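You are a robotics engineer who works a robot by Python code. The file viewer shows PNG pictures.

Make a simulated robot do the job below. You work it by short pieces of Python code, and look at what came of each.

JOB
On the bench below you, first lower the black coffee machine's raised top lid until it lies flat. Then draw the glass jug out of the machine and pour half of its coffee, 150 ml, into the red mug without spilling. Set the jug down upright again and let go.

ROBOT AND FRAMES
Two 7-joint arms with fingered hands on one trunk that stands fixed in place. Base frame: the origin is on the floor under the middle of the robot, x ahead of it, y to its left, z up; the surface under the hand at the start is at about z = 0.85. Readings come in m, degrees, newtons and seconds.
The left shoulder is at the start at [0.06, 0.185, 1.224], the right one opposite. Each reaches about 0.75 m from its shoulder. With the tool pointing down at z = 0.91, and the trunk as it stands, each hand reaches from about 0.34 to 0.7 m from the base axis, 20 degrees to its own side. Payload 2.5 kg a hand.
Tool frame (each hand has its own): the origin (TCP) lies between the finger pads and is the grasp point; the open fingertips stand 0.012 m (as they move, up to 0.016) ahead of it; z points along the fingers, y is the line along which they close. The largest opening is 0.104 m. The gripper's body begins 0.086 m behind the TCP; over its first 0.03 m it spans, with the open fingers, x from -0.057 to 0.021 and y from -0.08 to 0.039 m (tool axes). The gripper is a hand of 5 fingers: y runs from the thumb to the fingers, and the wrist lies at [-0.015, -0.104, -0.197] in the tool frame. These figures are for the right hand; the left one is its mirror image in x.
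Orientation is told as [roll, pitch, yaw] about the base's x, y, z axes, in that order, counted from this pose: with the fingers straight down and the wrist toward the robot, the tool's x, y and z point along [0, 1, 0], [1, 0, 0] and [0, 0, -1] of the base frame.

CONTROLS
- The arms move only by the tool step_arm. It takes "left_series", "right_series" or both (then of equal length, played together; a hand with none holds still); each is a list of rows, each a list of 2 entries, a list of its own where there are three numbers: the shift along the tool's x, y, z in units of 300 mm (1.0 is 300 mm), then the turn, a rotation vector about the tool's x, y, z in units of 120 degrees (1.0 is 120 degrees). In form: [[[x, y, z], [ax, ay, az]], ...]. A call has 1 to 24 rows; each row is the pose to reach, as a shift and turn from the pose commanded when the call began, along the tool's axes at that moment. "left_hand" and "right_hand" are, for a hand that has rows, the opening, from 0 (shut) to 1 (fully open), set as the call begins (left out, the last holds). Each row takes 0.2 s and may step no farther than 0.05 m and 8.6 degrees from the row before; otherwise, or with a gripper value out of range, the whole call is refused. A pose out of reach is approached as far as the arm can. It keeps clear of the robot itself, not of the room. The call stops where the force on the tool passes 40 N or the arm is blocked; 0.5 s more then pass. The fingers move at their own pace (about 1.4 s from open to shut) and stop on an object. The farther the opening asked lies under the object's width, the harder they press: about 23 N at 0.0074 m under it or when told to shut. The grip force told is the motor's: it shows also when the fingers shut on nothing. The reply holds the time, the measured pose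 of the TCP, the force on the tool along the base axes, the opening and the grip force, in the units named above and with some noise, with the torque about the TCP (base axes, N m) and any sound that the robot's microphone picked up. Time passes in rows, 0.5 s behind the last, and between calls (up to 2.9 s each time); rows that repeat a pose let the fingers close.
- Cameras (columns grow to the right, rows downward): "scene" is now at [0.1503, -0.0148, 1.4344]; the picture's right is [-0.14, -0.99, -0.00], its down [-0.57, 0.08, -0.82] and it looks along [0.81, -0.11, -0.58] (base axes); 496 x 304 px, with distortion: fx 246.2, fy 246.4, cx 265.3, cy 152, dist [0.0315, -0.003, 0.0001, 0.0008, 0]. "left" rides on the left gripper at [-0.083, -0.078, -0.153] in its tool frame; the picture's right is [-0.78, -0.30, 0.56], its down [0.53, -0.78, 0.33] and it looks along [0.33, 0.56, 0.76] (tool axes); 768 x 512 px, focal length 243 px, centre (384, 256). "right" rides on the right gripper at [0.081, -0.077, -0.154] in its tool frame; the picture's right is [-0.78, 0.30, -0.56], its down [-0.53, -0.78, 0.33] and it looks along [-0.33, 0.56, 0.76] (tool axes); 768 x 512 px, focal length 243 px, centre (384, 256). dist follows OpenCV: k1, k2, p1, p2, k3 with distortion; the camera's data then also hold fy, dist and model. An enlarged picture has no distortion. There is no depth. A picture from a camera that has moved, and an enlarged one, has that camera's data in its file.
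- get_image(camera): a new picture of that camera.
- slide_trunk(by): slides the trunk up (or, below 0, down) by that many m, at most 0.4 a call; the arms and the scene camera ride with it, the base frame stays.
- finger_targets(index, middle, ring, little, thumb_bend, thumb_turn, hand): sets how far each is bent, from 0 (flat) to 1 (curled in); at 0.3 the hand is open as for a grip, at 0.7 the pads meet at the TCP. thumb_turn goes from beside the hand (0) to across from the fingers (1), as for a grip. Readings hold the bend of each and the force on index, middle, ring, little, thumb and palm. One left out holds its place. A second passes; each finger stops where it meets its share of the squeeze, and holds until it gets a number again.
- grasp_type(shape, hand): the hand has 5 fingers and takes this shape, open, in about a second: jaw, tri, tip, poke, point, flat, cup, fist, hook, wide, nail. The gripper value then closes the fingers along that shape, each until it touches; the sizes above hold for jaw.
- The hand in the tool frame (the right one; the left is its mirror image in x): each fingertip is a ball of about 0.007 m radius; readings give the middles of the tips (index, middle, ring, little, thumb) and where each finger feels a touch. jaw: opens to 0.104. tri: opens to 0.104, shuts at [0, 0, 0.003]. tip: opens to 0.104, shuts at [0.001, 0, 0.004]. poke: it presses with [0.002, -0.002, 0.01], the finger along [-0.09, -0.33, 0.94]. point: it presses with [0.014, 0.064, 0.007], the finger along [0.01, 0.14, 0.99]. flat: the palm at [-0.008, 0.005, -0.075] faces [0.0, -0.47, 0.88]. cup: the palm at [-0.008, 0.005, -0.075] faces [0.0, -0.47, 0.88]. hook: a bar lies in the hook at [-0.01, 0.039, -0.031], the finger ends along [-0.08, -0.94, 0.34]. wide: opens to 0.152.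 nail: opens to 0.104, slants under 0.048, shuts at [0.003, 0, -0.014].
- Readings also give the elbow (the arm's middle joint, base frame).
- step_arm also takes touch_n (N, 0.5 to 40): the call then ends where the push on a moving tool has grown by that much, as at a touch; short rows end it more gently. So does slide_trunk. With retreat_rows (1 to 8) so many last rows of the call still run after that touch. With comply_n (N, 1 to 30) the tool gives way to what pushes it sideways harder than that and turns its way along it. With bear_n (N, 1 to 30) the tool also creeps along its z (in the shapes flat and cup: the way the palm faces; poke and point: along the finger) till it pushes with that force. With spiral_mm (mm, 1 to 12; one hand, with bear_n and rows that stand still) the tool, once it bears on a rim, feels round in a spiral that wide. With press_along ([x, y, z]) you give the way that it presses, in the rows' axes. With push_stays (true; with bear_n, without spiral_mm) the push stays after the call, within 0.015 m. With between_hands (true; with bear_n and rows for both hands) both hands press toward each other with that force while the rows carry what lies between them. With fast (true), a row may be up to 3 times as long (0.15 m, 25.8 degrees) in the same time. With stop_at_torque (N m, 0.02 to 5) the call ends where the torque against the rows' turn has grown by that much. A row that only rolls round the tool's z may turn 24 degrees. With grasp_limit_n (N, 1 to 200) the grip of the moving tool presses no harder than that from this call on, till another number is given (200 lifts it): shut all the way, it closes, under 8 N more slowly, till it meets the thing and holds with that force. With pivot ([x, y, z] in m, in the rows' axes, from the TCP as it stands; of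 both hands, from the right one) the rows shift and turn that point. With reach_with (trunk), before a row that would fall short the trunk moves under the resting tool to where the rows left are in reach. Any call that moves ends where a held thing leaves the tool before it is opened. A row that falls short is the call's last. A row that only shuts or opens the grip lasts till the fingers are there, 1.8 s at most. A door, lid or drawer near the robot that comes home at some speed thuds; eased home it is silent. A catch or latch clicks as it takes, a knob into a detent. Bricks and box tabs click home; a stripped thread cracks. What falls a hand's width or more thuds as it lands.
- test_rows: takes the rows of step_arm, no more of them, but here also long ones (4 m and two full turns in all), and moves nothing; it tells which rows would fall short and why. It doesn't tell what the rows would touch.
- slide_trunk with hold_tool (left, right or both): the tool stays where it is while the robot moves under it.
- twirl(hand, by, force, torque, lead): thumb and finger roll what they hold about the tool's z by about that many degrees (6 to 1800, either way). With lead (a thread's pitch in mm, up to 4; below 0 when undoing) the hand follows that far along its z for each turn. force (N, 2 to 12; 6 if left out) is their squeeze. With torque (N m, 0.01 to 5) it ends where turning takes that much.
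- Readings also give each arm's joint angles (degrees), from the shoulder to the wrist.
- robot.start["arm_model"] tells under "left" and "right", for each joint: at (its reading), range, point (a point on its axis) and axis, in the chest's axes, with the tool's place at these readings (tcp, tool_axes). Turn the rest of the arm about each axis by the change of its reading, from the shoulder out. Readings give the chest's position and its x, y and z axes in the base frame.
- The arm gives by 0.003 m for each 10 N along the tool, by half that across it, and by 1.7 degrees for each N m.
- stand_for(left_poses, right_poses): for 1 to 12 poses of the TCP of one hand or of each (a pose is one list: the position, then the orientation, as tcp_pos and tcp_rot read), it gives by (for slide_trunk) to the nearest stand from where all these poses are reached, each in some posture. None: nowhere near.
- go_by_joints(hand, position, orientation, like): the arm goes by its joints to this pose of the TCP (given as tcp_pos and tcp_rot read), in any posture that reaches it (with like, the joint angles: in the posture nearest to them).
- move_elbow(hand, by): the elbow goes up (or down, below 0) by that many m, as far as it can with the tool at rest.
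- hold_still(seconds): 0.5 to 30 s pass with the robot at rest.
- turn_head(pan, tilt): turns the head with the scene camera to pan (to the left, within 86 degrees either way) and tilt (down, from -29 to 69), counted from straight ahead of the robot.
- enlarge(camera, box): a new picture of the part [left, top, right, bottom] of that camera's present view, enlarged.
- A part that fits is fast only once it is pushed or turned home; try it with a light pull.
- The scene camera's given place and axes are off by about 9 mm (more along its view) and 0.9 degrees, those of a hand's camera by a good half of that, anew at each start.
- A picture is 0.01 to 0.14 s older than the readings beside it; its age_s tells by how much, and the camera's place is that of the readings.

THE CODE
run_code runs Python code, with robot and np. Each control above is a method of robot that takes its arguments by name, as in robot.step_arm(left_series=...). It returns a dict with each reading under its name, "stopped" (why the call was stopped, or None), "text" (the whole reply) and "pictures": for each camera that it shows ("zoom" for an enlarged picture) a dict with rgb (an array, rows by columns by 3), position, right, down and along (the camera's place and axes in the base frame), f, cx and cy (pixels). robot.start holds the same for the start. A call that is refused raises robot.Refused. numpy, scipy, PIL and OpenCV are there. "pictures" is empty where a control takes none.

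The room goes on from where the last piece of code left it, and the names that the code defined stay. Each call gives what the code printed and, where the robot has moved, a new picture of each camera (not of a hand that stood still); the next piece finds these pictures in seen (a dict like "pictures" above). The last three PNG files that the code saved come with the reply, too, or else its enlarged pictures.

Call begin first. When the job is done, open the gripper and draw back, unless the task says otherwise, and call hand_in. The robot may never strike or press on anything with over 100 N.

Request:
begin()

```text
The code runs in /workdir/runs/start0.
clock: 0.0
left_tcp_pos: [0.3217, 0.0413, 1.4808]
left_tcp_rot: [-0.1, 0.1, 0.0]
left_wrist_force: [-0.7, -0.5, 0.2]
left_ft_torque: [-0.02, 0.01, 0.0]
left_grip_width: 0.1038
left_finger_force: 0.1
left_shape: jaw
left_bend: [0.3, 0.3, 0.3, 0.3, 0.3, 0.97]
left_finger forces: [0.0, 0.0, 0.0, 0.0, 0.1, 0.0]
left_fingertips: [[-0.0058, 0.0577, 0.0028], [0.0111, 0.059, 0.0042], [0.0278, 0.0601, -0.0001], [0.0431, 0.0576, -0.0182], [-0.0003, -0.0586, 0.0021]]
left_joint angles: [161.9, 7.9, -91.5, 47.2, 114.7, -115.2, 44.4]
left_elbow: [0.1453, 0.2023, 1.478]
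right_tcp_pos: [0.2919, -0.2491, 1.48]
right_tcp_rot: [0.1, 0.2, 0.0]
right_wrist_force: [1.0, -0.5, -0.2]
right_ft_torque: [-0.02, 0.0, -0.01]
right_grip_width: 0.1038
right_finger_force: 0.0
right_shape: jaw
right_bend: [0.3, 0.3, 0.3, 0.3, 0.3, 0.97]
right_finger forces: [0.1, 0.1, 0.0, 0.1, 0.1, 0.0]
right_fingertips: [[0.0059, 0.0576, 0.0028], [-0.0109, 0.0591, 0.0039], [-0.0283, 0.058, 0.0007], [-0.0429, 0.0574, -0.0187], [0.0001, -0.0589, 0.0016]]
right_joint angles: [1.0, 146.6, 54.4, 58.4, 127.5, -111.7, 18.2]
right_elbow: [0.0664, -0.319, 1.4574]
trunk travel left (down, up): [-0.779, 0.071]
chest position: [0.0019, -0.0009, 1.2239]
chest axes: [[1.0, -0.0002, -0.002], [0.0002, 1.0, 0.001], [0.002, -0.001, 1.0]]
head pan, tilt: [-7.7, 35.3]
at 0 s; pictures: scene, right, left
```

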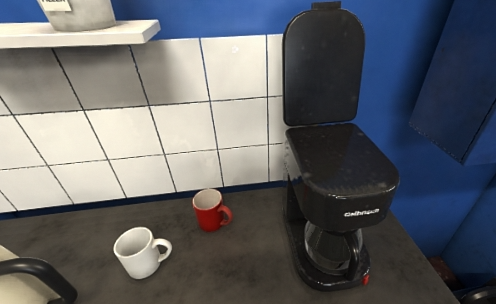

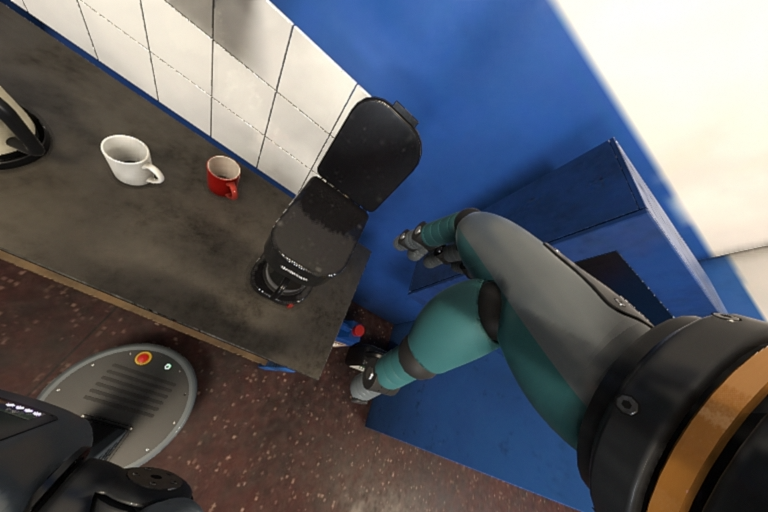

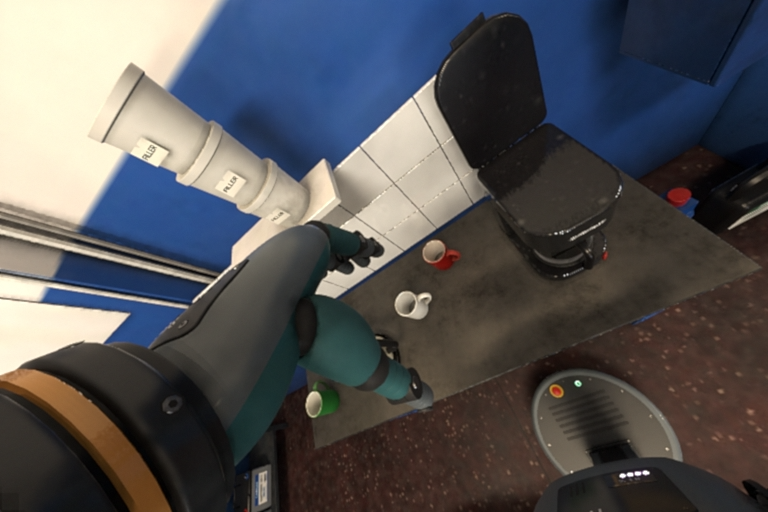

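```python
import numpy as np, json
from PIL import Image
st=robot.start
print(st.keys())
for k,v in st['pictures'].items():
    print(k,{a:b for a,b in v.items() if a!='rgb'})
print(json.dumps(st['arm_model'],default=lambda x:np.array(x).tolist()))
r=robot.turn_head(pan=-12,tilt=48)
print(r['text'])
z=robot.enlarge(camera='scene',box=[200,30,400,260])
```

```text
dict_keys(['stopped', 'text', 'clock', 'left_tcp_pos', 'left_tcp_rot', 'left_wrist_force', 'left_ft_torque', 'left_grip_width', 'left_finger_force', 'left_shape', 'left_bend', 'left_finger forces', 'left_fingertips', 'left_joint angles', 'left_elbow', 'right_tcp_pos', 'right_tcp_rot', 'right_wrist_force', 'right_ft_torque', 'right_grip_width', 'right_finger_force', 'right_shape', 'right_bend', 'right_finger forces', 'right_fingertips', 'right_joint angles', 'right_elbow', 'trunk travel left (down, up)', 'chest position', 'chest axes', 'head pan, tilt', 'pictures', 'arm_model'])
scene {'position': array([ 0.1503, -0.0148,  1.4344]), 'right': array([-1.350e-01, -9.908e-01, -8.000e-04]), 'down': array([-0.5736,  0.0788, -0.8153]), 'along': array([ 0.8079, -0.1096, -0.579 ]), 'f': 246.2, 'cx': 265.3, 'cy': 152.0, 'fy': 246.4, 'dist': array([ 0.0315, -0.003 ,  0.0001,  0.0008,  0.    ]), 'model': 'radial', 'age_s': 0.092}
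right {'position': array([ 0.214 , -0.1693,  1.6345]), 'right': array([ 0.296 , -0.7772,  0.5552]), 'down': array([-0.7777, -0.5337, -0.3324]), 'along': array([ 0.5546, -0.3334, -0.7624]), 'f': 243.4, 'cx': 384.0, 'cy': 256.0, 'age_s': 0.096}
left {'position': array([ 0.2448, -0.0422,  1.6315]), 'right': array([-0.2975, -0.7763, -0.5557]), 'down': array([-0.777 ,  0.535 , -0.3316]), 'along': array([ 0.5548,  0.3331, -0.7623]), 'f': 243.4, 'cx': 384.0, 'cy': 256.0, 'age_s': 0.083}
{"left": {"at": [161.92, 7.93, -91.54, 47.17, 114.68, -115.25, 44.43], "range": [[-66.0, 170.0], [-23.0, 147.0], [-147.0, 147.0], [2.0, 144.0], [-164.0, 164.0], [-115.0, 115.0], [-172.0, 172.0]], "point": [[0.0576, 0.1261, -0.0001], [0.0576, 0.1863, -0.0001], [0.0824, 0.1975, 0.0762], [0.1415, 0.204, 0.2567], [0.166, 0.168, 0.3285], [0.2107, 0.0585, 0.4553], [0.2439, 0.0584, 0.4115]], "axis": [[0.0, -1.0, 0.001], [-0.9512, 0.0003, 0.3085], [-0.3055, -0.139, -0.942], [0.9498, 0.0262, -0.3119], [-0.2576, 0.6315, -0.7313], [-0.5581, -0.7151, -0.4209], [-0.6035, 0.0017, 0.7973]], "slides": [false, false, false, false, false, false, false], "tcp": [0.3156, 0.043, 0.2583], "tool_axes": [[0.0, 1.0, -0.0022], [1.0, 0.0, 0.0021], [0.0021, -0.0022, -1.0]]}, "right": {"at": [1.03, 146.63, 54.35, 58.43, 127.5, -111.69, 18.23], "range": [[-66.0, 170.0], [-23.0, 147.0], [-147.0, 147.0], [2.0, 144.0], [-164.0, 164.0], [-115.0, 115.0], [-172.0, 172.0]], "point": [[0.0576, -0.1235, 0.0002], [0.0576, -0.1837, 0.0003], [0.0563, -0.2282, 0.0679], [0.0646, -0.3184, 0.235], [0.0975, -0.3111, 0.312], [0.1807, -0.2607, 0.4555], [0.214, -0.2607, 0.4116]], "axis": [[0.0, -1.0, 0.001], [-0.9998, 0.0, -0.02], [-0.0167, -0.5492, 0.8355], [-0.8188, 0.4871, 0.3038], [0.4802, 0.2911, 0.8275], [0.2489, -0.9498, 0.1897], [0.6041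, -0.0009, -0.7969]], "slides": [false, false, false, false, false, false, false], "tcp": [0.2857, -0.2459, 0.2585], "tool_axes": [[0.0004, 1.0, -0.0008], [1.0, -0.0004, 0.0028], [0.0028, -0.0008, -1.0]]}}
clock: 1.1
left_tcp_pos: [0.3213, 0.0411, 1.4807]
left_tcp_rot: [0.0, 0.2, 0.0]
left_wrist_force: [0.7, 0.0, -1.2]
left_ft_torque: [0.0, -0.01, -0.03]
left_grip_width: 0.1038
left_finger_force: 0.0
left_shape: jaw
left_bend: [0.3, 0.3, 0.3, 0.3, 0.3, 0.97]
left_finger forces: [0.0, 0.0, 0.0, 0.0, 0.1, 0.1]
left_fingertips: [[-0.0058, 0.0577, 0.0028], [0.0111, 0.059, 0.0042], [0.0278, 0.0601, -0.0001], [0.0431, 0.0576, -0.0182], [-0.0003, -0.0586, 0.0021]]
left_joint angles: [161.9, 7.9, -91.5, 47.1, 114.7, -115.3, 44.4]
left_elbow: [0.1453, 0.2023, 1.478]
right_tcp_pos: [0.2916, -0.2493, 1.4796]
right_tcp_rot: [0.1, 0.2, 0.0]
right_wrist_force: [-0.4, 0.1, -0.8]
right_ft_torque: [0.0, 0.02, -0.02]
right_grip_width: 0.1038
right_finger_force: 0.1
right_shape: jaw
right_bend: [0.3, 0.3, 0.3, 0.3, 0.3, 0.97]
right_finger forces: [0.1, 0.1, 0.1, 0.0, 0.1, 0.0]
right_fingertips: [[0.0059, 0.0576, 0.0028], [-0.0109, 0.0591, 0.0039], [-0.0283, 0.058, 0.0007], [-0.0429, 0.0574, -0.0187], [0.0001, -0.0589, 0.0016]]
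right_joint angles: [1.1, 146.5, 54.3, 58.6, 127.5, -111.7, 18.3]
right_elbow: [0.0664, -0.319, 1.4574]
trunk travel left (down, up): [-0.779, 0.071]
chest position: [0.0018, -0.0009, 1.2239]
chest axes: [[1.0, 0.0, -0.0019], [0.0, 1.0, 0.0011], [0.0019, -0.0011, 1.0]]
head pan, tilt: [-12.1, 48.1]
at 1 s; pictures: scene, 003_zoom.png
```

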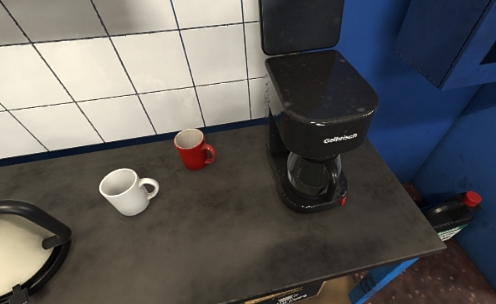

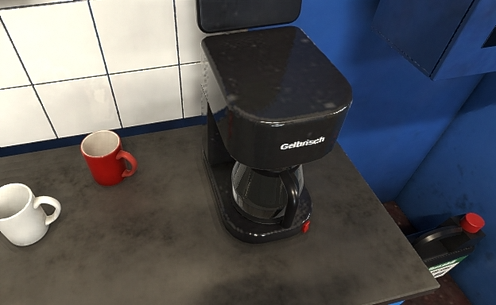

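```python
import cv2
from scipy.spatial.transform import Rotation as Rot
from scipy.optimize import least_squares
np.set_printoptions(precision=4,suppress=True,linewidth=150)
def ray(p,u,v):
    fy=p.get('fy',p['f'])
    if 'dist' in p and p['dist'] is not None:
        K=np.array([[p['f'],0,p['cx']],[0,fy,p['cy']],[0,0,1]])
        x,y=cv2.undistortPoints(np.array([[[u,v]]],float),K,np.array(p['dist'],float))[0,0]
    else:
        x=(u-p['cx'])/p['f'];y=(v-p['cy'])/fy
    d=np.array(p['along'])+x*np.array(p['right'])+y*np.array(p['down'])
    return np.array(p['position']),d/np.linalg.norm(d)
def proj(p,P):
    P=np.atleast_2d(P)-np.array(p['position'])
    z=P@np.array(p['along']);x=P@np.array(p['right'])/z;y=P@np.array(p['down'])/z
    if 'dist' in p and p['dist'] is not None:
        k1,k2,p1,p2,k3=p['dist'];r2=x*x+y*y;s=1+k1*r2+k2*r2**2+k3*r2**3
        x,y=x*s+2*p1*x*y+p2*(r2+2*x*x),y*s+p1*(r2+2*y*y)+2*p2*x*y
    return np.stack([p['cx']+p['f']*x,p['cy']+p.get('fy',p['f'])*y],1)
def onz(p,u,v,z):
    o,d=ray(p,u,v);return o+d*(z-o[2])/d[2]
def tri(*obs):
    A=np.zeros((3,3));b=np.zeros(3);R=[]
    for p,u,v in obs:
        o,d=ray(p,u,v);M=np.eye(3)-np.outer(d,d);A+=M;b+=M@o;R.append((o,M))
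    X=np.linalg.solve(A,b)
    return X,[round(float(np.linalg.norm(M@(X-o))),4) for o,M in R]
def save(p,name,scale=1,gamma=1.0):
    a=p['rgb'] if isinstance(p,dict) else p
    if gamma!=1: a=(255*(a/255.)**gamma).astype(np.uint8)
    im=Image.fromarray(a)
    if scale!=1: im=im.resize((int(im.width*scale),int(im.height*scale)),Image.BICUBIC)
    im.save(name)
def zoom(cam,box,name=None,scale=1,gamma=1.0):
    p=robot.enlarge(camera=cam,box=box)['pictures']['zoom']
    if name: save(p,name,scale,gamma)
    return p
S0=st['pictures']['scene'];R0=st['pictures']['right'];L0=st['pictures']['left']
zs=zoom('scene',[240,110,400,220],'zs.png',2,0.6)
zr=zoom('right',[190,80,460,320],'zr.png',1,0.6)
zl=zoom('left',[400,0,660,290],'zl.png',1,0.6)
for p in (zs,zr,zl): print(p['rgb'].shape,{a:b for a,b in p.items() if a!='rgb'})
```

```text
(305, 496, 3) {'position': array([ 0.1381, -0.0197,  1.4136]), 'right': array([-0.2089, -0.9779, -0.0006]), 'down': array([-0.7287,  0.1561, -0.6668]), 'along': array([ 0.6522, -0.1388, -0.7452]), 'f': 685.0, 'cx': 97.6, 'cy': 116.6, 'age_s': 0.104}
(512, 768, 3) {'position': array([ 0.2138, -0.1696,  1.6342]), 'right': array([ 0.2967, -0.7777,  0.5541]), 'down': array([-0.7779, -0.5334, -0.3322]), 'along': array([ 0.5539, -0.3324, -0.7633]), 'f': 519.3, 'cx': 509.9, 'cy': 375.5, 'age_s': 0.108}
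(512, 768, 3) {'position': array([ 0.2446, -0.0426,  1.6314]), 'right': array([-0.2979, -0.7758, -0.5562]), 'down': array([-0.7775,  0.5352, -0.3302]), 'along': array([ 0.5539,  0.3341, -0.7626]), 'f': 429.8, 'cx': 126.2, 'cy': 452.0, 'age_s': 0.095}
at 1 s; pictures: zs.png, zr.png, zl.png
```

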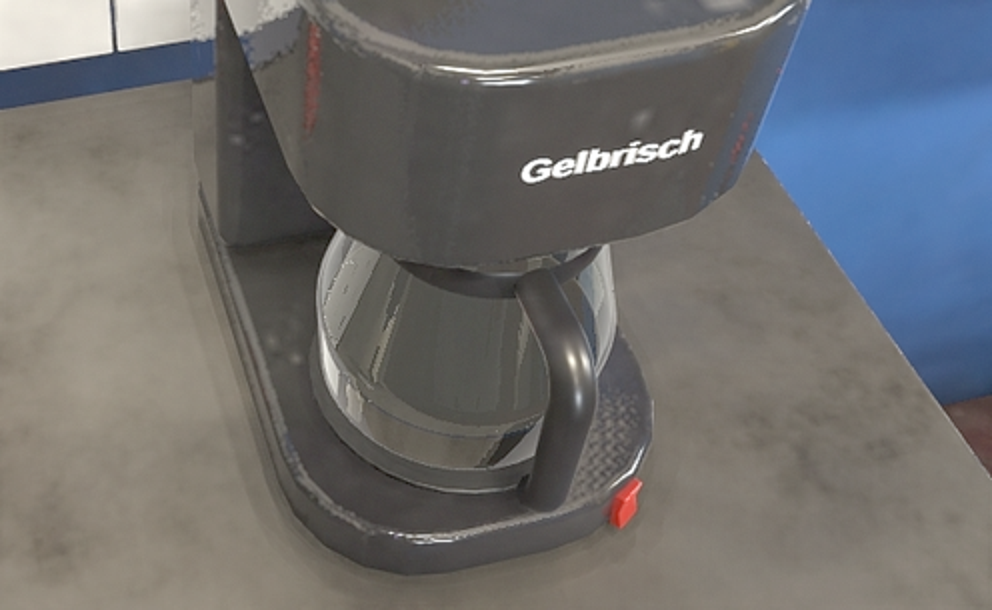

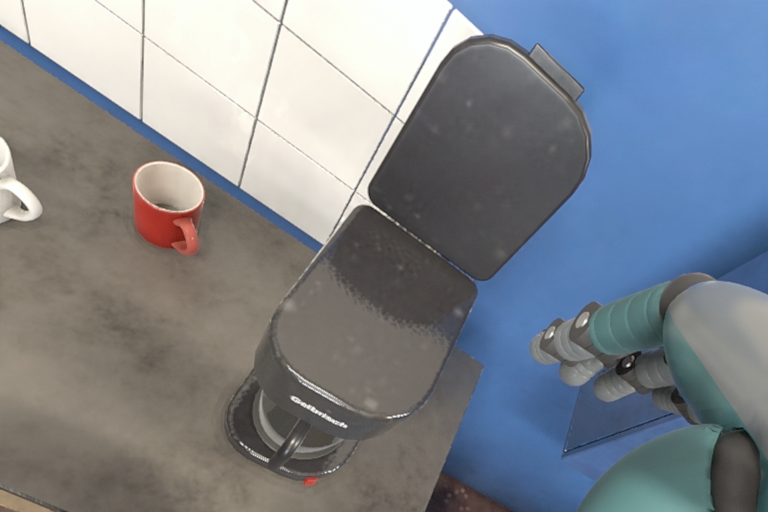

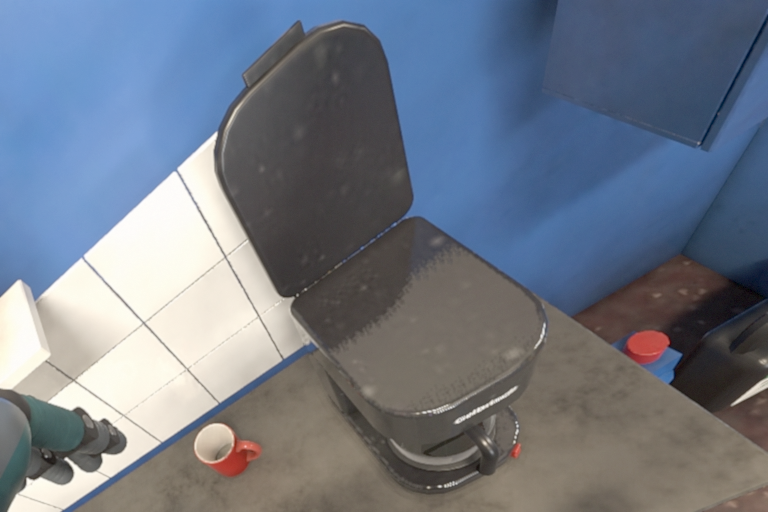

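```python
print('switch',tri((zs,312,252),(zr,311,482),(zl,516,451)))
print('tabL',tri((zr,538,44),(zl,243,77),(S0,312,3)))
print('tabR',tri((zr,583,89),(zl,300,21),(S0,340,2)))
print('mug',tri((zr,168,187),(zl,215,443),(S0,207,199)))
print('hingeL',tri((zr,368,203),(zl,290,298),(S0,288,126)))
print('hingeR',tri((zr,480,281),(zl,412,213),(S0,354,121)))
print('G',tri((zs,527/2,172/2),(zr,294,399),(zl,458,421)))
print('h',tri((zs,700/2,142/2),(zr,346,426),(zl,515,389)))
print('bench corner', tri((R0,318,379),(L0,760,266)))
print('bench corner back', tri((R0,371,248),(zr,483,367)))
print('white mug',tri((R0,124,149),(L0,405,301),(S0,133,241)))
print('handle bot',tri((zs,545/2,500/2),(zr,276,466),(zl,487,470)))
print('mug handle',tri((zr,191,247),(zl,257,451),(S0,229,215)))
print(onz(R0,318,379,.85),onz(L0,760,266,.85),onz(R0,371,248,.85))
print([onz(R0,u,v,.85) for u,v in [(0,250),(296,195),(10,10)]])
```

```text
switch (array([ 0.4183, -0.2744,  0.8629]), [0.0056, 0.0032, 0.0065])
tabL (array([ 0.705 , -0.1827,  1.3881]), [0.006, 0.007, 0.0012])
tabR (array([ 0.7023, -0.2388,  1.3895]), [0.0051, 0.0056, 0.0009])
mug (array([0.6553, 0.0863, 0.9317]), [0.0056, 0.0025, 0.006])
hingeL (array([ 0.656 , -0.1344,  1.1439]), [0.0026, 0.0045, 0.0039])
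hingeR (array([ 0.6512, -0.2938,  1.1493]), [0.0076, 0.0074, 0.006])
G (array([ 0.4211, -0.1863,  1.0957]), [0.0036, 0.0036, 0.0048])
h (array([ 0.4217, -0.2448,  1.0973]), [0.0051, 0.0048, 0.0063])
bench corner (array([ 0.2771, -0.4736,  0.7963]), [0.0, 0.0])
bench corner back (array([ 0.1999, -0.1625,  1.654 ]), [0.0, 0.0])
white mug (array([0.5593, 0.2589, 0.9136]), [0.0067, 0.0029, 0.0067])
handle bot (array([ 0.402 , -0.2192,  0.9131]), [0.0059, 0.0035, 0.0062])
mug handle (array([0.6117, 0.0281, 0.904 ]), [0.0048, 0.0061, 0.0051])
[ 0.273  -0.4541  0.85  ] [ 0.2751 -0.4458  0.85  ] [ 0.7808 -0.4448  0.85  ]
[array([0.2654, 0.2667, 0.85  ]), array([ 0.7869, -0.0968,  0.85  ]), array([0.7571, 0.6892, 0.85  ])]
at 1 s; pictures: none, as the robot has not moved
```

```python
DB=[]
def rec(cam,p):
    p=dict(p);p['cam']=cam;DB.append(p);return p
for c,p in (('scene',S0),('right',R0),('left',L0),('scene',zs),('right',zr),('left',zl)): rec(c,p)
def snap(cam):
    return rec(cam,robot.get_image(camera=cam)['pictures'][cam])
def zoom(cam,box,name=None,scale=1,gamma=1.0):
    p=robot.enlarge(camera=cam,box=box)['pictures']['zoom']
    if name: save(p,name,scale,gamma)
    return rec(cam,p)
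def brief(r,h=('left','right')):
    if isinstance(h,str):h=(h,)
    print('t',r['clock'],'stopped',r['stopped'])
    for s in h:
        print(s,'pos',r[s+'_tcp_pos'],'rot',r[s+'_tcp_rot'],'F',r[s+'_wrist_force'],'T',r[s+'_ft_torque'],'w',r[s+'_grip_width'],'ff',r[s+'_finger forces'],'q',r[s+'_joint angles'],'elb',r[s+'_elbow'])
    for k in r:
        if 'sound' in k or 'hear' in k: print(k,r[k])
snap('scene');zoom('scene',[0,50,250,250]);zoom('scene',[200,50,450,250])
r=robot.slide_trunk(by=-0.2);brief(r)
r=robot.turn_head(pan=-20,tilt=30)
for c in ('scene','left','right'): snap(c)
a=zoom('scene',[200,120,400,270],'a.png',2,0.6)
```

```text
t 4.2 stopped None
left pos [0.3206, 0.0406, 1.2801] rot [0.0, 0.1, 0.0] F [0.2, 0.1, 0.1] T [0.02, 0.01, 0.02] w 0.1038 ff [0.0, 0.0, 0.0, 0.0, 0.1, 0.0] q [161.9, 8.2, -91.7, 47.7, 114.9, -115.1, 44.7] elb [0.1428, 0.2041, 1.2816]
right pos [0.2905, -0.2483, 1.2813] rot [0.1, 0.2, 0.0] F [0.4, 0.6, -0.7] T [0.02, 0.0, 0.01] w 0.1038 ff [0.0, 0.0, 0.0, 0.1, 0.1, 0.0] q [1.0, 146.4, 54.4, 58.8, 127.5, -111.6, 18.4] elb [0.0648, -0.3202, 1.2573]
at 5 s; pictures: scene, right, left, a.png
```

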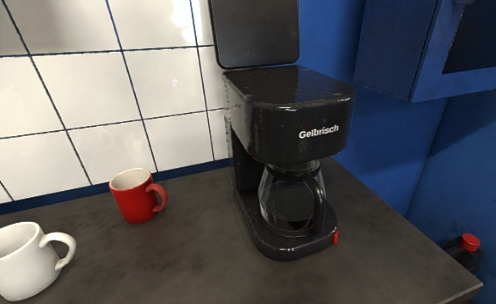

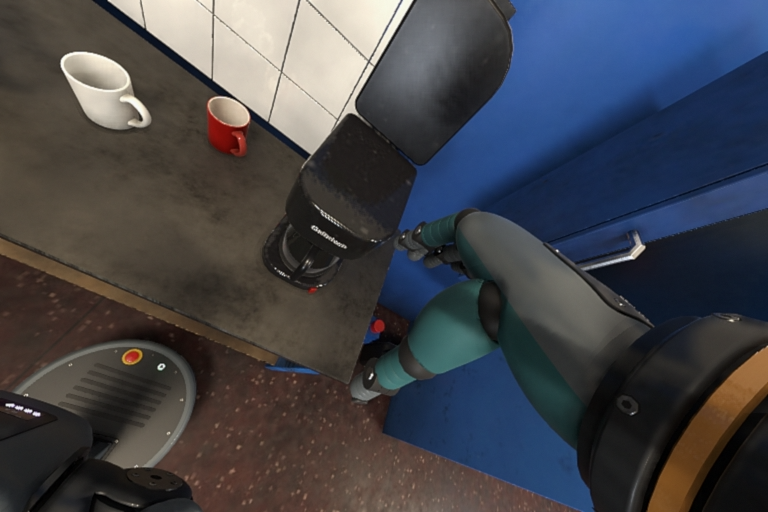

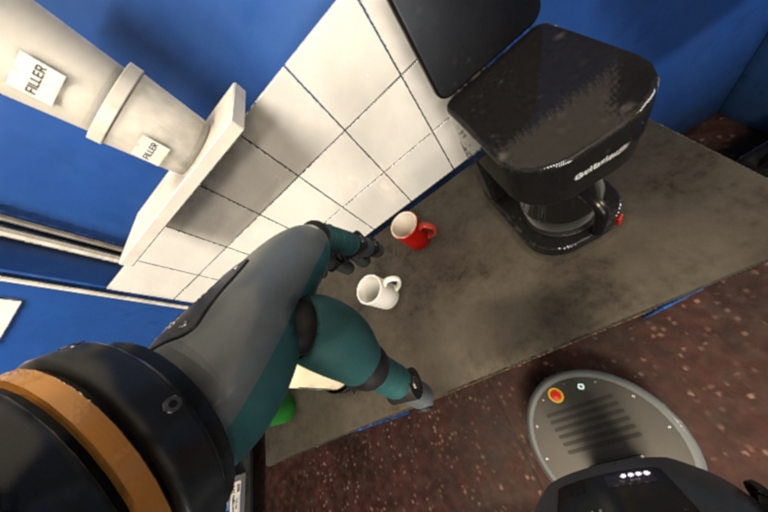

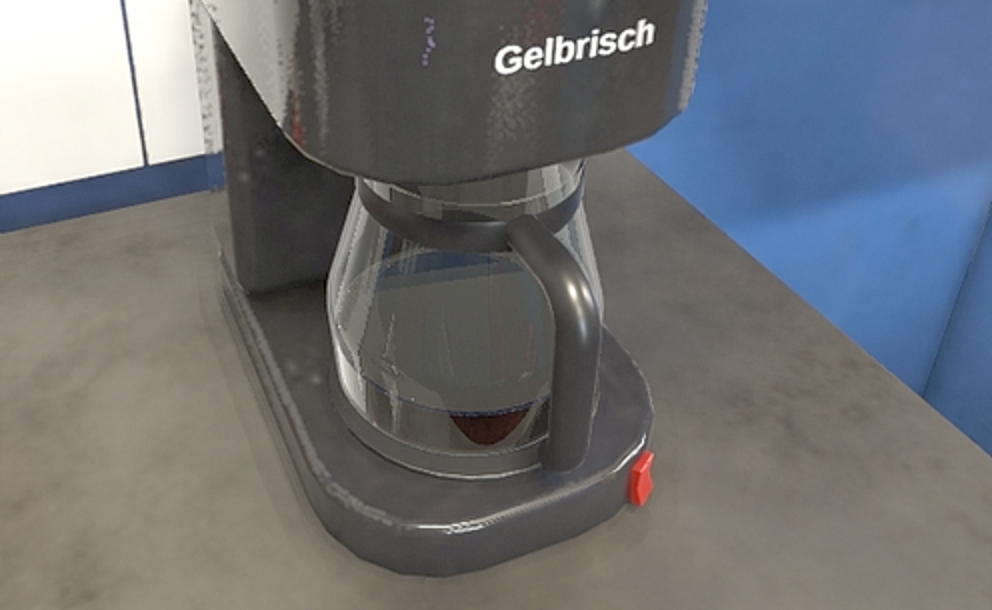

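```python
zoom('scene',[50,120,250,270])
zoom('right',[180,0,540,320]);zoom('left',[380,0,700,280])
robot.turn_head(pan=-60,tilt=15);b=snap('scene');save(b,'b.png',1.5,0.7)
robot.turn_head(pan=-10,tilt=0);c=snap('scene');save(c,'c.png',1.5,0.7)
r=robot.slide_trunk(by=-0.18);brief(r)
r=robot.turn_head(pan=-20,tilt=15)
for c in ('scene','left','right'): snap(c)
a=zoom('scene',[210,90,410,260],'a.png',2,0.6)
```

```text
t 11.2 stopped None
left pos [0.321, 0.0424, 1.1004] rot [0.0, 0.2, 0.0] F [0.4, -0.2, -0.2] T [0.01, 0.0, 0.0] w 0.1038 ff [0.0, 0.0, 0.0, 0.0, 0.0, 0.1] q [161.7, 7.8, -91.1, 46.9, 114.1, -115.5, 44.3] elb [0.1455, 0.2032, 1.0974]
right pos [0.2915, -0.2485, 1.1013] rot [0.1, 0.3, 0.0] F [0.9, 0.8, -0.5] T [-0.02, 0.01, -0.01] w 0.1038 ff [0.1, 0.0, 0.0, 0.1, 0.1, 0.0] q [0.9, 146.9, 54.2, 58.0, 127.6, -111.8, 18.1] elb [0.0657, -0.3174, 1.0787]
at 12 s; pictures: scene, right, left, b.png, c.png, a.png
```

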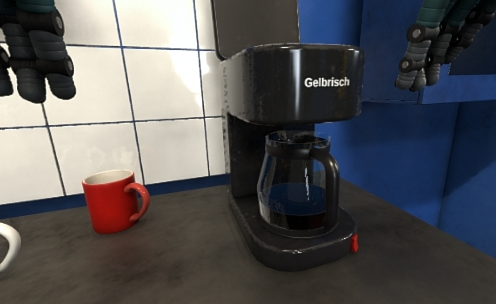

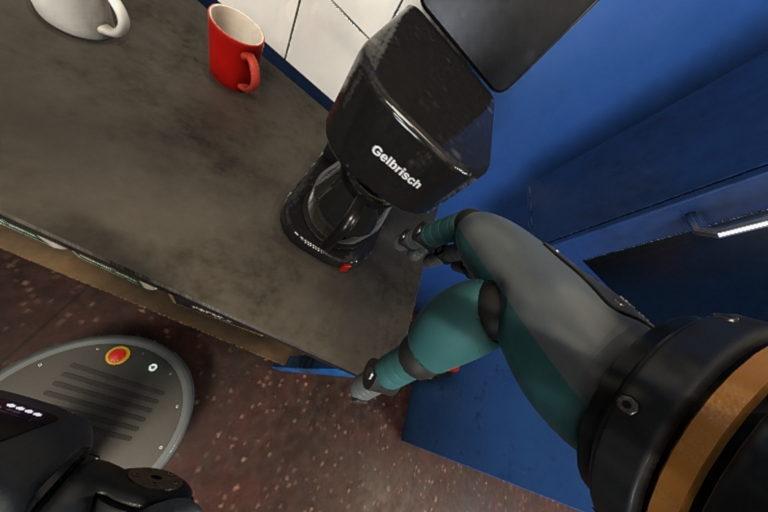

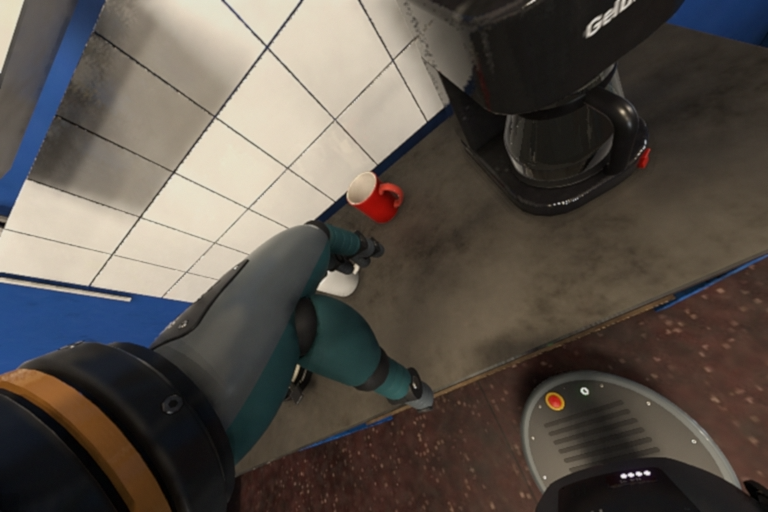

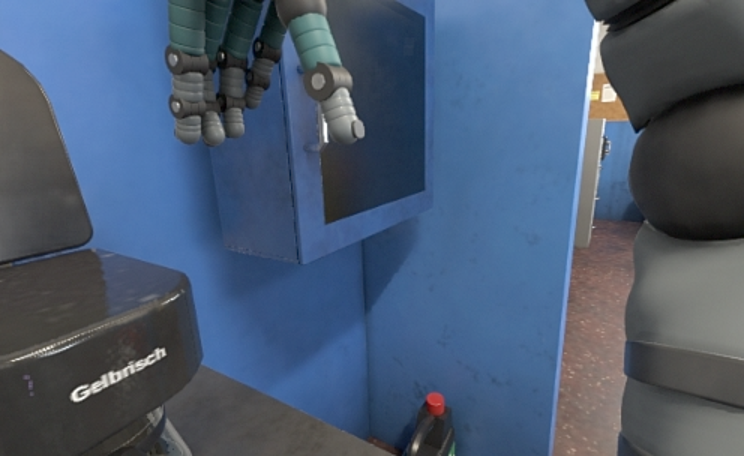

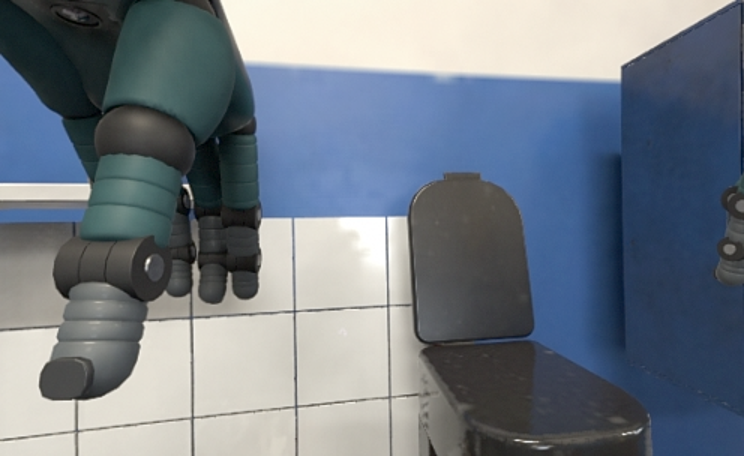

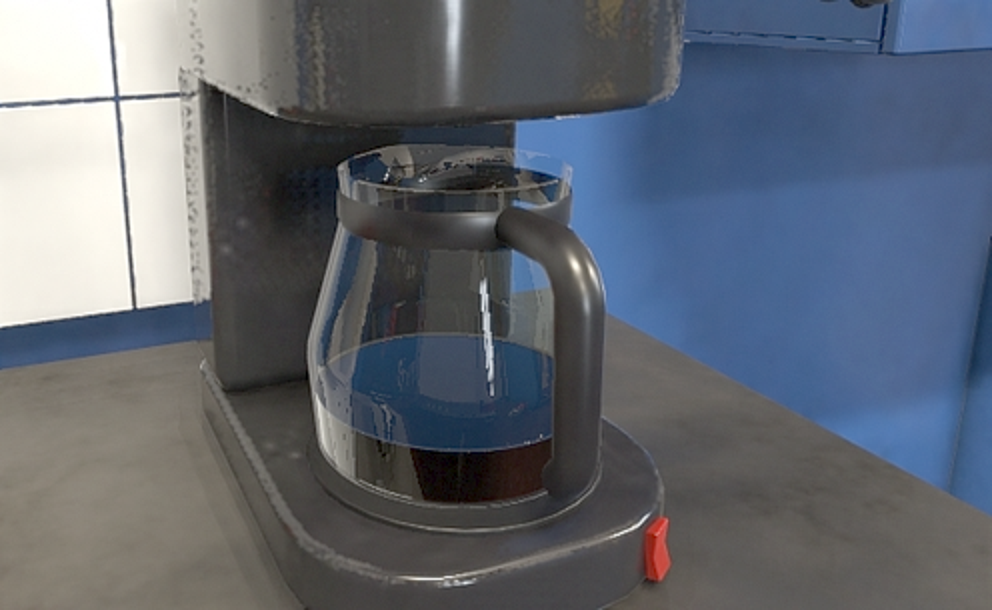

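```python
zoom('scene',[0,110,200,270]);zoom('scene',[0,0,250,190])
zoom('right',[150,0,520,320]);zoom('left',[400,0,700,260]);zoom('left',[150,0,480,230])
robot.turn_head(pan=10,tilt=25);snap('scene');zoom('scene',[0,0,250,200]);zoom('scene',[240,0,496,200]);zoom('scene',[120,130,400,304])
robot.turn_head(pan=-20,tilt=15)
import time
def ortho(p,plane):
    if plane=='bench':
        a=np.arange(0.25,0.82,0.0015);b=np.arange(-0.5,0.6,0.0015);A,B=np.meshgrid(a,b);P=np.stack([A,B,0*A+0.84],-1)
    elif plane=='wall':
        a=np.arange(-0.4,0.7,0.002);b=np.arange(0.83,1.5,0.002);A,B=np.meshgrid(a,b);P=np.stack([0*A+0.79,A,B],-1)
    elif plane=='floor':
        a=np.arange(-0.3,1.0,0.003);b=np.arange(-1.0,1.0,0.003);A,B=np.meshgrid(a,b);P=np.stack([A,B,0*A],-1)
    elif plane=='front':
        a=np.arange(-0.33,-0.1,0.0006);b=np.arange(0.83,1.2,0.0006);A,B=np.meshgrid(a,b);P=np.stack([0*A+0.42,A,B],-1)
    Q=P.reshape(-1,3)
    uv=proj(p,Q);zz=(Q-p['position'])@p['along'];dn=np.linalg.norm(Q-p['position'],axis=1)
    h,w=p['rgb'].shape[:2]
    ok=(zz/dn>0.3)&(uv[:,0]>2)&(uv[:,0]<w-3)&(uv[:,1]>2)&(uv[:,1]<h-3)
    uv[~ok]=-10
    uv=uv.reshape(P.shape[0],P.shape[1],2).astype(np.float32)
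    g=cv2.cvtColor(p['rgb'],cv2.COLOR_RGB2GRAY)
    g=(255*(g/255.)**0.6).astype(np.uint8)
    im=cv2.remap(g,uv[...,0],uv[...,1],cv2.INTER_CUBIC)
    m=cv2.erode(ok.reshape(P.shape[:2]).astype(np.uint8),np.ones((15,15),np.uint8))
    return im,m,uv,P
sift=cv2.SIFT_create(nfeatures=1500,contrastThreshold=0.008)
def feats(p):
    if 'F' in p: return p['F']
    F={}
    for pl in ('bench','wall','floor','front'):
        im,m,uv,P=ortho(p,pl)
        if m.sum()<2000: continue
        kp,de=sift.detectAndCompute(im,m)
        if de is None or len(kp)<5: continue
        xy=np.array([k.pt for k in kp],np.float32)
        U=cv2.remap(uv,xy[:,:1],xy[:,1:],cv2.INTER_LINEAR)[:,0]
        X=cv2.remap(P.astype(np.float32),xy[:,:1],xy[:,1:],cv2.INTER_LINEAR)[:,0]
        F[pl]=(U,X,de,np.array([k.size for k in kp]),np.array([k.angle for k in kp]))
    p['F']=F;return F
def match(p,q):
    out=[]
    for pl in feats(p):
        if pl not in feats(q): continue
        U,X,D,S,An=p['F'][pl];U2,X2,D2,S2,An2=q['F'][pl]
        dd=np.sqrt(np.maximum((D**2).sum(1)[:,None]+(D2**2).sum(1)[None]-2*D@D2.T,0))
        dx=np.linalg.norm(X[:,None]-X2[None],axis=2)
        da=np.abs((An[:,None]-An2[None]+180)%360-180)
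        dd[(dx>(0.1 if pl=='floor' else 0.05))|(da>20)|(np.abs(np.log(S[:,None]/S2[None]))>0.3)]=600
        j=dd.argmin(1);s=np.sort(dd,1)
        ok=(s[:,0]<230)&(s[:,0]<0.7*s[:,1])&(dd.argmin(0)[j]==np.arange(len(j)))&(S<14)
        for i in np.where(ok)[0]: out.append((U[i],U2[j[i]],pl))
    return out
t=time.time()
for p in DB: feats(p)
print(len(DB),time.time()-t)
MM={}
def allmatch():
    for i in range(len(DB)):
        for j in range(i+1,len(DB)):
            if (i,j) in MM: continue
            if np.linalg.norm(DB[i]['position']-DB[j]['position'])<0.08: continue
            MM[i,j]=match(DB[i],DB[j])
allmatch()
print(time.time()-t,sum(len(v) for v in MM.values()))
from collections import Counter
print(Counter((DB[i]['cam'],DB[j]['cam'],m[2]) for (i,j),v in MM.items() for m in v))
```

```text
31 14.724743604660034
41.962162733078 13797
Counter({('scene', 'scene', 'bench'): 1098, ('right', 'right', 'floor'): 1038, ('left', 'left', 'floor'): 1002, ('scene', 'left', 'bench'): 998, ('scene', 'right', 'bench'): 934, ('scene', 'right', 'front'): 825, ('left', 'right', 'floor'): 814, ('scene', 'scene', 'front'): 765, ('right', 'scene', 'bench'): 653, ('right', 'left', 'floor'): 651, ('left', 'right', 'bench'): 603, ('scene', 'left', 'front'): 527, ('right', 'left', 'bench'): 488, ('right', 'right', 'bench'): 478, ('left', 'scene', 'bench'): 404, ('scene', 'left', 'wall'): 398, ('scene', 'scene', 'wall'): 368, ('left', 'left', 'bench'): 254, ('left', 'scene', 'wall'): 187, ('right', 'left', 'front'): 176, ('right', 'right', 'front'): 147, ('right', 'left', 'wall'): 132, ('scene', 'left', 'floor'): 113, ('left', 'right', 'front'): 113, ('scene', 'right', 'wall'): 109, ('right', 'scene', 'front'): 106, ('left', 'left', 'wall'): 94, ('left', 'scene', 'front'): 82, ('right',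 'scene', 'wall'): 79, ('left', 'left', 'front'): 42, ('left', 'right', 'wall'): 39, ('right', 'right', 'wall'): 37, ('left', 'scene', 'floor'): 20, ('scene', 'right', 'floor'): 14, ('right', 'scene', 'floor'): 9})
at 15 s; pictures: scene, 039_zoom.png, 040_zoom.png, 041_zoom.png
```

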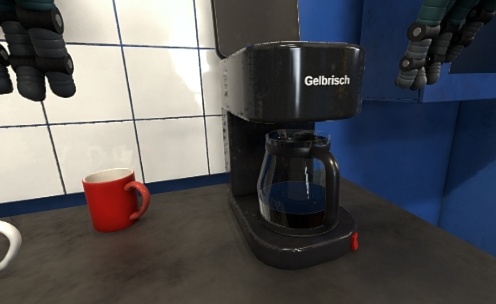

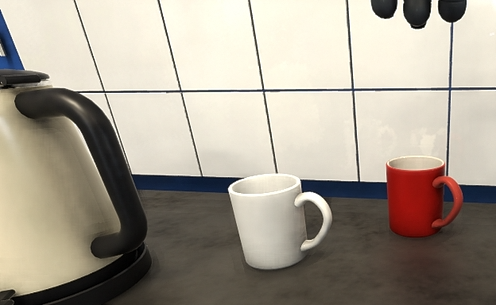

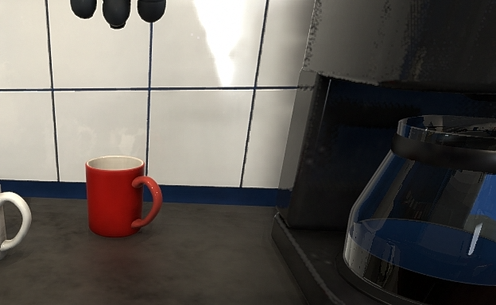

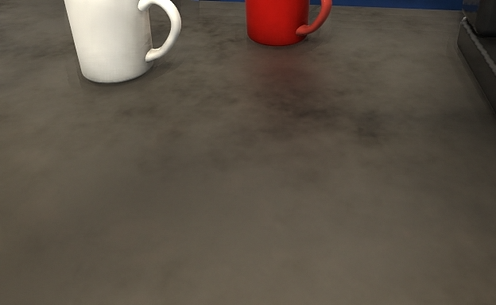

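```python
CAMS=['scene','left','right']
CAL={c:np.zeros(6) for c in CAMS}
def cor(p,cal=None):
    x=(cal or CAL)[p['cam']]
    R=np.stack([p['right'],p['down'],p['along']],1)
    U,_,Vt=np.linalg.svd(R);R=U@Vt
    q={k:v for k,v in p.items() if k!='F'}
    q['position']=np.array(p['position'])+R@x[:3]
    R2=R@Rot.from_rotvec(x[3:]).as_matrix()
    q['right'],q['down'],q['along']=R2.T
    return q
def camdirs(p,uv):
    uv=np.array(uv,float);fy=p.get('fy',p['f'])
    if p.get('dist') is not None:
        K=np.array([[p['f'],0,p['cx']],[0,fy,p['cy']],[0,0,1]])
        xy=cv2.undistortPoints(uv[:,None],K,np.array(p['dist'],float))[:,0]
    else: xy=(uv-[p['cx'],p['cy']])/[p['f'],fy]
    d=np.c_[xy,np.ones(len(xy))];return d/np.linalg.norm(d,axis=1)[:,None]
def calib(maxn=25):
    rng=np.random.default_rng(0)
    I=[];J=[];A=[];B=[]
    for (i,j),v in MM.items():
        if len(v)<4: continue
        k=rng.permutation(len(v))[:maxn]
        A.append(camdirs(DB[i],[v[n][0] for n in k]));B.append(camdirs(DB[j],[v[n][1] for n in k]));I+=[i]*len(k);J+=[j]*len(k)
    A=np.vstack(A);B=np.vstack(B);I=np.array(I);J=np.array(J)
    Rs=np.array([np.stack([p['right'],p['down'],p['along']],1) for p in DB]);Ps=np.array([p['position'] for p in DB]);ci=np.array([CAMS.index(p['cam']) for p in DB])
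    # group pictures taken from the same pose
    keys={};g=np.array([keys.setdefault((p['cam'],)+tuple(np.round(p['position']/0.01))+tuple(np.round(p['along']/0.03)),len(keys)) for p in DB]);G=len(keys)
    def res(x):
        c=x[:18].reshape(3,6)[ci]+x[18:].reshape(G,6)[g]
        P=Ps+np.einsum('nij,nj->ni',Rs,c[:,:3]);R=Rs@Rot.from_rotvec(c[:,3:]).as_matrix()
        a=np.einsum('nij,nj->ni',R[I],A);b=np.einsum('nij,nj->ni',R[J],B);t=P[J]-P[I];t/=np.linalg.norm(t,axis=1)[:,None]
        e=np.einsum('ni,ni->n',np.cross(a,b),t)/np.sqrt((np.cross(t,a)**2).sum(1)+(np.cross(t,b)**2).sum(1))
        return e
    sig=np.r_[[.005]*3,[.009]*3,[.003]*3,[.005]*3,[.003]*3,[.005]*3,np.tile([.0005]*3+[.0015]*3,G)]
    x=np.zeros(len(sig))
    for sc in (0.01,0.004,0.002,0.0015):
        w=1/np.sqrt(1+(res(x)/sc)**2)
        s=least_squares(lambda y:np.r_[w*res(y*sig)/0.004,y],x/sig,max_nfev=4);x=s.x*sig
    e=res(x);print('n',len(e),'med',np.median(np.abs(res(0*x))),'->',np.median(np.abs(e)))
    cov=np.linalg.inv(s.jac.T@s.jac);sd=np.sqrt(np.diag(cov))*sig
    for k,c in enumerate(CAMS):
        CAL[c]=x[6*k:6*k+6];print(c,CAL[c],'+-',sd[6*k:6*k+6])
    return x
t=time.time();xx=calib(12);print(time.time()-t)
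def T(*obs): return tri(*[(cor(p),u,v) for p,u,v in obs])
print('switch',T((zs,312,252),(zr,311,482),(zl,516,451)))
print('tabL',T((zr,538,44),(zl,243,77),(S0,312,3)))
print('tabR',T((zr,583,89),(zl,300,21),(S0,340,2)))
print('mug',T((zr,168,187),(zl,215,443),(S0,207,199)))
print('G',T((zs,527/2,172/2),(zr,294,399),(zl,458,421)))
print('h',T((zs,700/2,142/2),(zr,346,426),(zl,515,389)))

RT0=np.array([[0,1,0],[1,0,0],[0,0,-1.]]).T
def rpy2R(e): return Rot.from_euler('xyz',e,degrees=True).as_matrix()@RT0
def R2rpy(R): return Rot.from_matrix(R@RT0.T).as_euler('xyz',degrees=True)
AM=st['arm_model']
def fk(h,q,full=False):
    m=AM[h];R=np.eye(3);t=np.zeros(3);pts=[];axs=[]
    for k in range(7):
        a=np.array(m['axis'][k]);a=a/np.linalg.norm(a);p=np.array(m['point'][k])
        pts.append(R@p+t);axs.append(R@a)
        Rk=cv2.Rodrigues(a*np.radians(q[k]-m['at'][k]))[0]
        t=t+R@(p-Rk@p);R=R@Rk
    P=R@np.array(m['tcp'])+t;RR=R@np.array(m['tool_axes']).T
    return (P,RR,np.array(pts),np.array(axs)) if full else (P,RR)
def ik(h,P,R,q0,chest,it=80):
    lo,hi=np.array(AM[h]['range']).T;q=np.array(q0,float);P=np.array(P)-chest
    for i in range(it):
        p,r,pts,ax=fk(h,q,True)
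        e=np.r_[P-p,0.3*cv2.Rodrigues(R@r.T)[0][:,0]]
        J=np.vstack([np.cross(ax,p-pts).T,0.3*ax.T])
        Jp=J.T@np.linalg.inv(J@J.T+1e-4*np.eye(6))
        u=(q-(lo+hi)/2)/((hi-lo)/2)
        dq=Jp@e+(np.eye(7)-Jp@J)@(-0.15*u**5)*(i<it-15)
        dq*=min(1,0.3/np.abs(dq).max()) if np.abs(dq).max()>0 else 1
        q=np.clip(q+np.degrees(dq),lo,hi)
    p,r,pts,ax=fk(h,q,True)
    err=np.linalg.norm(np.r_[P-p,0.3*cv2.Rodrigues(R@r.T)[0][:,0]])
    return q,err,np.minimum(q-lo,hi-q).min(),pts+chest
def iks(h,P,R,chest,n=12,seed=0):
    lo,hi=np.array(AM[h]['range']).T;rng=np.random.default_rng(seed);out=[]
    for k in range(n):
        q,e,m,pts=ik(h,P,R,lo+(hi-lo)*(0.15+0.7*rng.random(7)),chest)
        if e<0.003 and not any(np.abs(q-o[0]).max()<15 for o in out): out.append((q,m,pts))
    return sorted(out,key=lambda o:-o[1])
r=robot.hold_still(seconds=0.5);print(r['text'])
for h in ('left','right'):
    p,R=fk(h,r[h+'_joint angles']);print(p+r['chest position'],R2rpy(R))
```

```text
n 3721 med 0.007633781713360146 -> 0.0008184955789646162
scene [-0.0039 -0.0076  0.0097  0.0008 -0.0071  0.0185] +- [0.0014 0.0014 0.0009 0.0022 0.0023 0.0016]
left [-0.0059 -0.0058  0.      0.0027  0.001   0.0022] +- [0.0015 0.0012 0.0011 0.0022 0.0018 0.0021]
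right [-0.0044  0.0006  0.0021  0.0041  0.0029  0.0055] +- [0.0013 0.0013 0.0013 0.002  0.002  0.0021]
2.337117910385132
Traceback (most recent call last):
  File "code7", line 49, in <module>
    print('switch',T((zs,312,252),(zr,311,482),(zl,516,451)))
                   ~^^^^^^^^^^^^^^^^^^^^^^^^^^^^^^^^^^^^^^^^
  File "code7", line 48, in T
    def T(*obs): return tri(*[(cor(p),u,v) for p,u,v in obs])
                               ~~~^^^
  File "code7", line 5, in cor
    x=(cal or CAL)[p['cam']]
                   ~^^^^^^^
KeyError: 'cam'
at 15 s; pictures: none, as the robot has not moved
```

```python
S0,R0,L0,zs,zr,zl=DB[:6]
print('switch',T((zs,312,252),(zr,311,482),(zl,516,451)))
print('tabL',T((zr,538,44),(zl,243,77),(S0,312,3)))
print('tabR',T((zr,583,89),(zl,300,21),(S0,340,2)))
print('mug',T((zr,168,187),(zl,215,443),(S0,207,199)))
print('G',T((zs,527/2,172/2),(zr,294,399),(zl,458,421)))
print('h',T((zs,700/2,142/2),(zr,346,426),(zl,515,389)))
for pl in ('bench','wall','floor'):
    X=[]
    for (i,j),v in MM.items():
        if np.linalg.norm(DB[i]['position']-DB[j]['position'])<0.2: continue
        a,b=cor(DB[i]),cor(DB[j])
        for m in [m for m in v if m[2]==pl][:8]:
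            x,e=tri((a,*m[0]),(b,*m[1]))
            if max(e)<0.002:X.append(x)
    X=np.array(X);print(pl,len(X),np.percentile(X,[25,50,75],axis=0))
RT0=np.array([[0,1,0],[1,0,0],[0,0,-1.]]).T
def rpy2R(e): return Rot.from_euler('xyz',e,degrees=True).as_matrix()@RT0
def R2rpy(R): return Rot.from_matrix(R@RT0.T).as_euler('xyz',degrees=True)
AM=st['arm_model']
def fk(h,q,full=False):
    m=AM[h];R=np.eye(3);t=np.zeros(3);pts=[];axs=[]
    for k in range(7):
        a=np.array(m['axis'][k]);a=a/np.linalg.norm(a);p=np.array(m['point'][k])
        pts.append(R@p+t);axs.append(R@a)
        Rk=cv2.Rodrigues(a*np.radians(q[k]-m['at'][k]))[0]
        t=t+R@(p-Rk@p);R=R@Rk
    P=R@np.array(m['tcp'])+t;RR=R@np.array(m['tool_axes']).T
    return (P,RR,np.array(pts),np.array(axs)) if full else (P,RR)
def ik(h,P,R,q0,chest,it=80):
    lo,hi=np.array(AM[h]['range']).T;q=np.array(q0,float);P=np.array(P)-chest
    for i in range(it):
        p,r,pts,ax=fk(h,q,True)
        e=np.r_[P-p,0.3*Rot.from_matrix(R@r.T).as_rotvec()]
        J=np.vstack([np.cross(ax,p-pts).T,0.3*ax.T])
        Jp=J.T@np.linalg.inv(J@J.T+1e-4*np.eye(6))
        u=(q-(lo+hi)/2)/((hi-lo)/2)
        dq=Jp@e+(np.eye(7)-Jp@J)@(-0.15*u**5)*(i<it-15)
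        dq*=min(1,0.3/np.abs(dq).max()) if np.abs(dq).max()>0 else 1
        q=np.clip(q+np.degrees(dq),lo,hi)
    p,r,pts,ax=fk(h,q,True)
    err=np.linalg.norm(np.r_[P-p,0.3*Rot.from_matrix(R@r.T).as_rotvec()])
    return q,err,np.minimum(q-lo,hi-q).min(),pts+chest
def iks(h,P,R,chest,n=12,seed=0):
    lo,hi=np.array(AM[h]['range']).T;rng=np.random.default_rng(seed);out=[]
    for k in range(n):
        q,e,m,pts=ik(h,P,R,lo+(hi-lo)*(0.15+0.7*rng.random(7)),chest)
        if e<0.003 and not any(np.abs(q-o[0]).max()<15 for o in out): out.append((q,m,pts))
    return sorted(out,key=lambda o:-o[1])
r=robot.hold_still(seconds=0.5);print(r['text'])
for h in ('left','right'):
    p,R=fk(h,r[h+'_joint angles']);print(p+r['chest position'],R2rpy(R))
```

```text
switch (array([ 0.4267, -0.2711,  0.8587]), [0.0015, 0.0019, 0.0013])
tabL (array([ 0.7139, -0.1824,  1.3877]), [0.0022, 0.0027, 0.0009])
tabR (array([ 0.7131, -0.2395,  1.3879]), [0.001, 0.0011, 0.0006])
mug (array([0.6554, 0.0872, 0.9462]), [0.0003, 0.001, 0.0007])
G (array([ 0.4268, -0.1831,  1.0969]), [0.0011, 0.0014, 0.0009])
h (array([ 0.4283, -0.2422,  1.0957]), [0.0007, 0.0012, 0.0019])
bench 1145 [[ 0.4422 -0.1961  0.8479]
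 [ 0.4783 -0.0155  0.8494]
 [ 0.6123  0.1344  0.8506]]
wall 329 [[ 0.7696 -0.0925  0.8834]
 [ 0.772   0.0521  0.9749]
 [ 0.7744  0.1968  1.0344]]
floor 80 [[-0.0183 -0.4544  0.0013]
 [ 0.3029 -0.2577  0.0483]
 [ 0.4165 -0.145   0.838 ]]
clock: 15.6
left_tcp_pos: [0.3219, 0.0417, 1.1015]
left_tcp_rot: [-0.1, 0.2, 0.0]
left_wrist_force: [0.7, 0.3, 0.3]
left_mean force: [0.02, -0.42, 0.21]
left_ft_torque: [0.02, 0.02, 0.01]
left_grip_width: 0.1038
left_finger_force: 0.1
left_shape: jaw
left_bend: [0.3, 0.3, 0.3, 0.3, 0.3, 0.97]
left_finger forces: [0.1, 0.0, 0.1, 0.1, 0.1, 0.1]
left_fingertips: [[-0.0058, 0.0577, 0.0028], [0.0111, 0.059, 0.0042], [0.0278, 0.0601, -0.0001], [0.0431, 0.0576, -0.0182], [-0.0003, -0.0586, 0.0021]]
left_joint angles: [161.6, 8.0, -91.1, 47.2, 114.2, -115.4, 44.4]
left_elbow: [0.1441, 0.2052, 1.0969]
right_tcp_pos: [0.2894, -0.2488, 1.1006]
right_tcp_rot: [0.1, 0.2, 0.0]
right_wrist_force: [0.4, 0.6, -0.1]
right_mean force: [0.05, -0.36, -0.02]
right_ft_torque: [-0.01, -0.02, 0.0]
right_grip_width: 0.1038
right_finger_force: 0.1
right_shape: jaw
right_bend: [0.3, 0.3, 0.3, 0.3, 0.3, 0.97]
right_finger forces: [0.0, 0.0, 0.1, 0.1, 0.0, 0.0]
right_fingertips: [[0.0059, 0.0576, 0.0028], [-0.0109, 0.0591, 0.0039], [-0.0283, 0.058, 0.0007], [-0.0429, 0.0574, -0.0187], [0.0001, -0.0589, 0.0016]]
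right_joint angles: [1.0, 146.6, 54.2, 58.5, 127.6, -111.6, 18.2]
right_elbow: [0.0677, -0.3228, 1.0785]
trunk travel left (down, up): [-0.399, 0.451]
chest position: [0.0016, -0.0016, 0.844]
chest axes: [[1.0, 0.0, -0.0019], [0.0, 1.0, 0.001], [0.0019, -0.001, 1.0]]
head pan, tilt: [-19.9, 15.1]
[0.3181 0.042  1.1019] [-0.0745 -0.0569 -0.0116]
[ 0.2878 -0.2476  1.1019] [-0.0182 -0.0702 -0.0027]
at 16 s; pictures: scene
```

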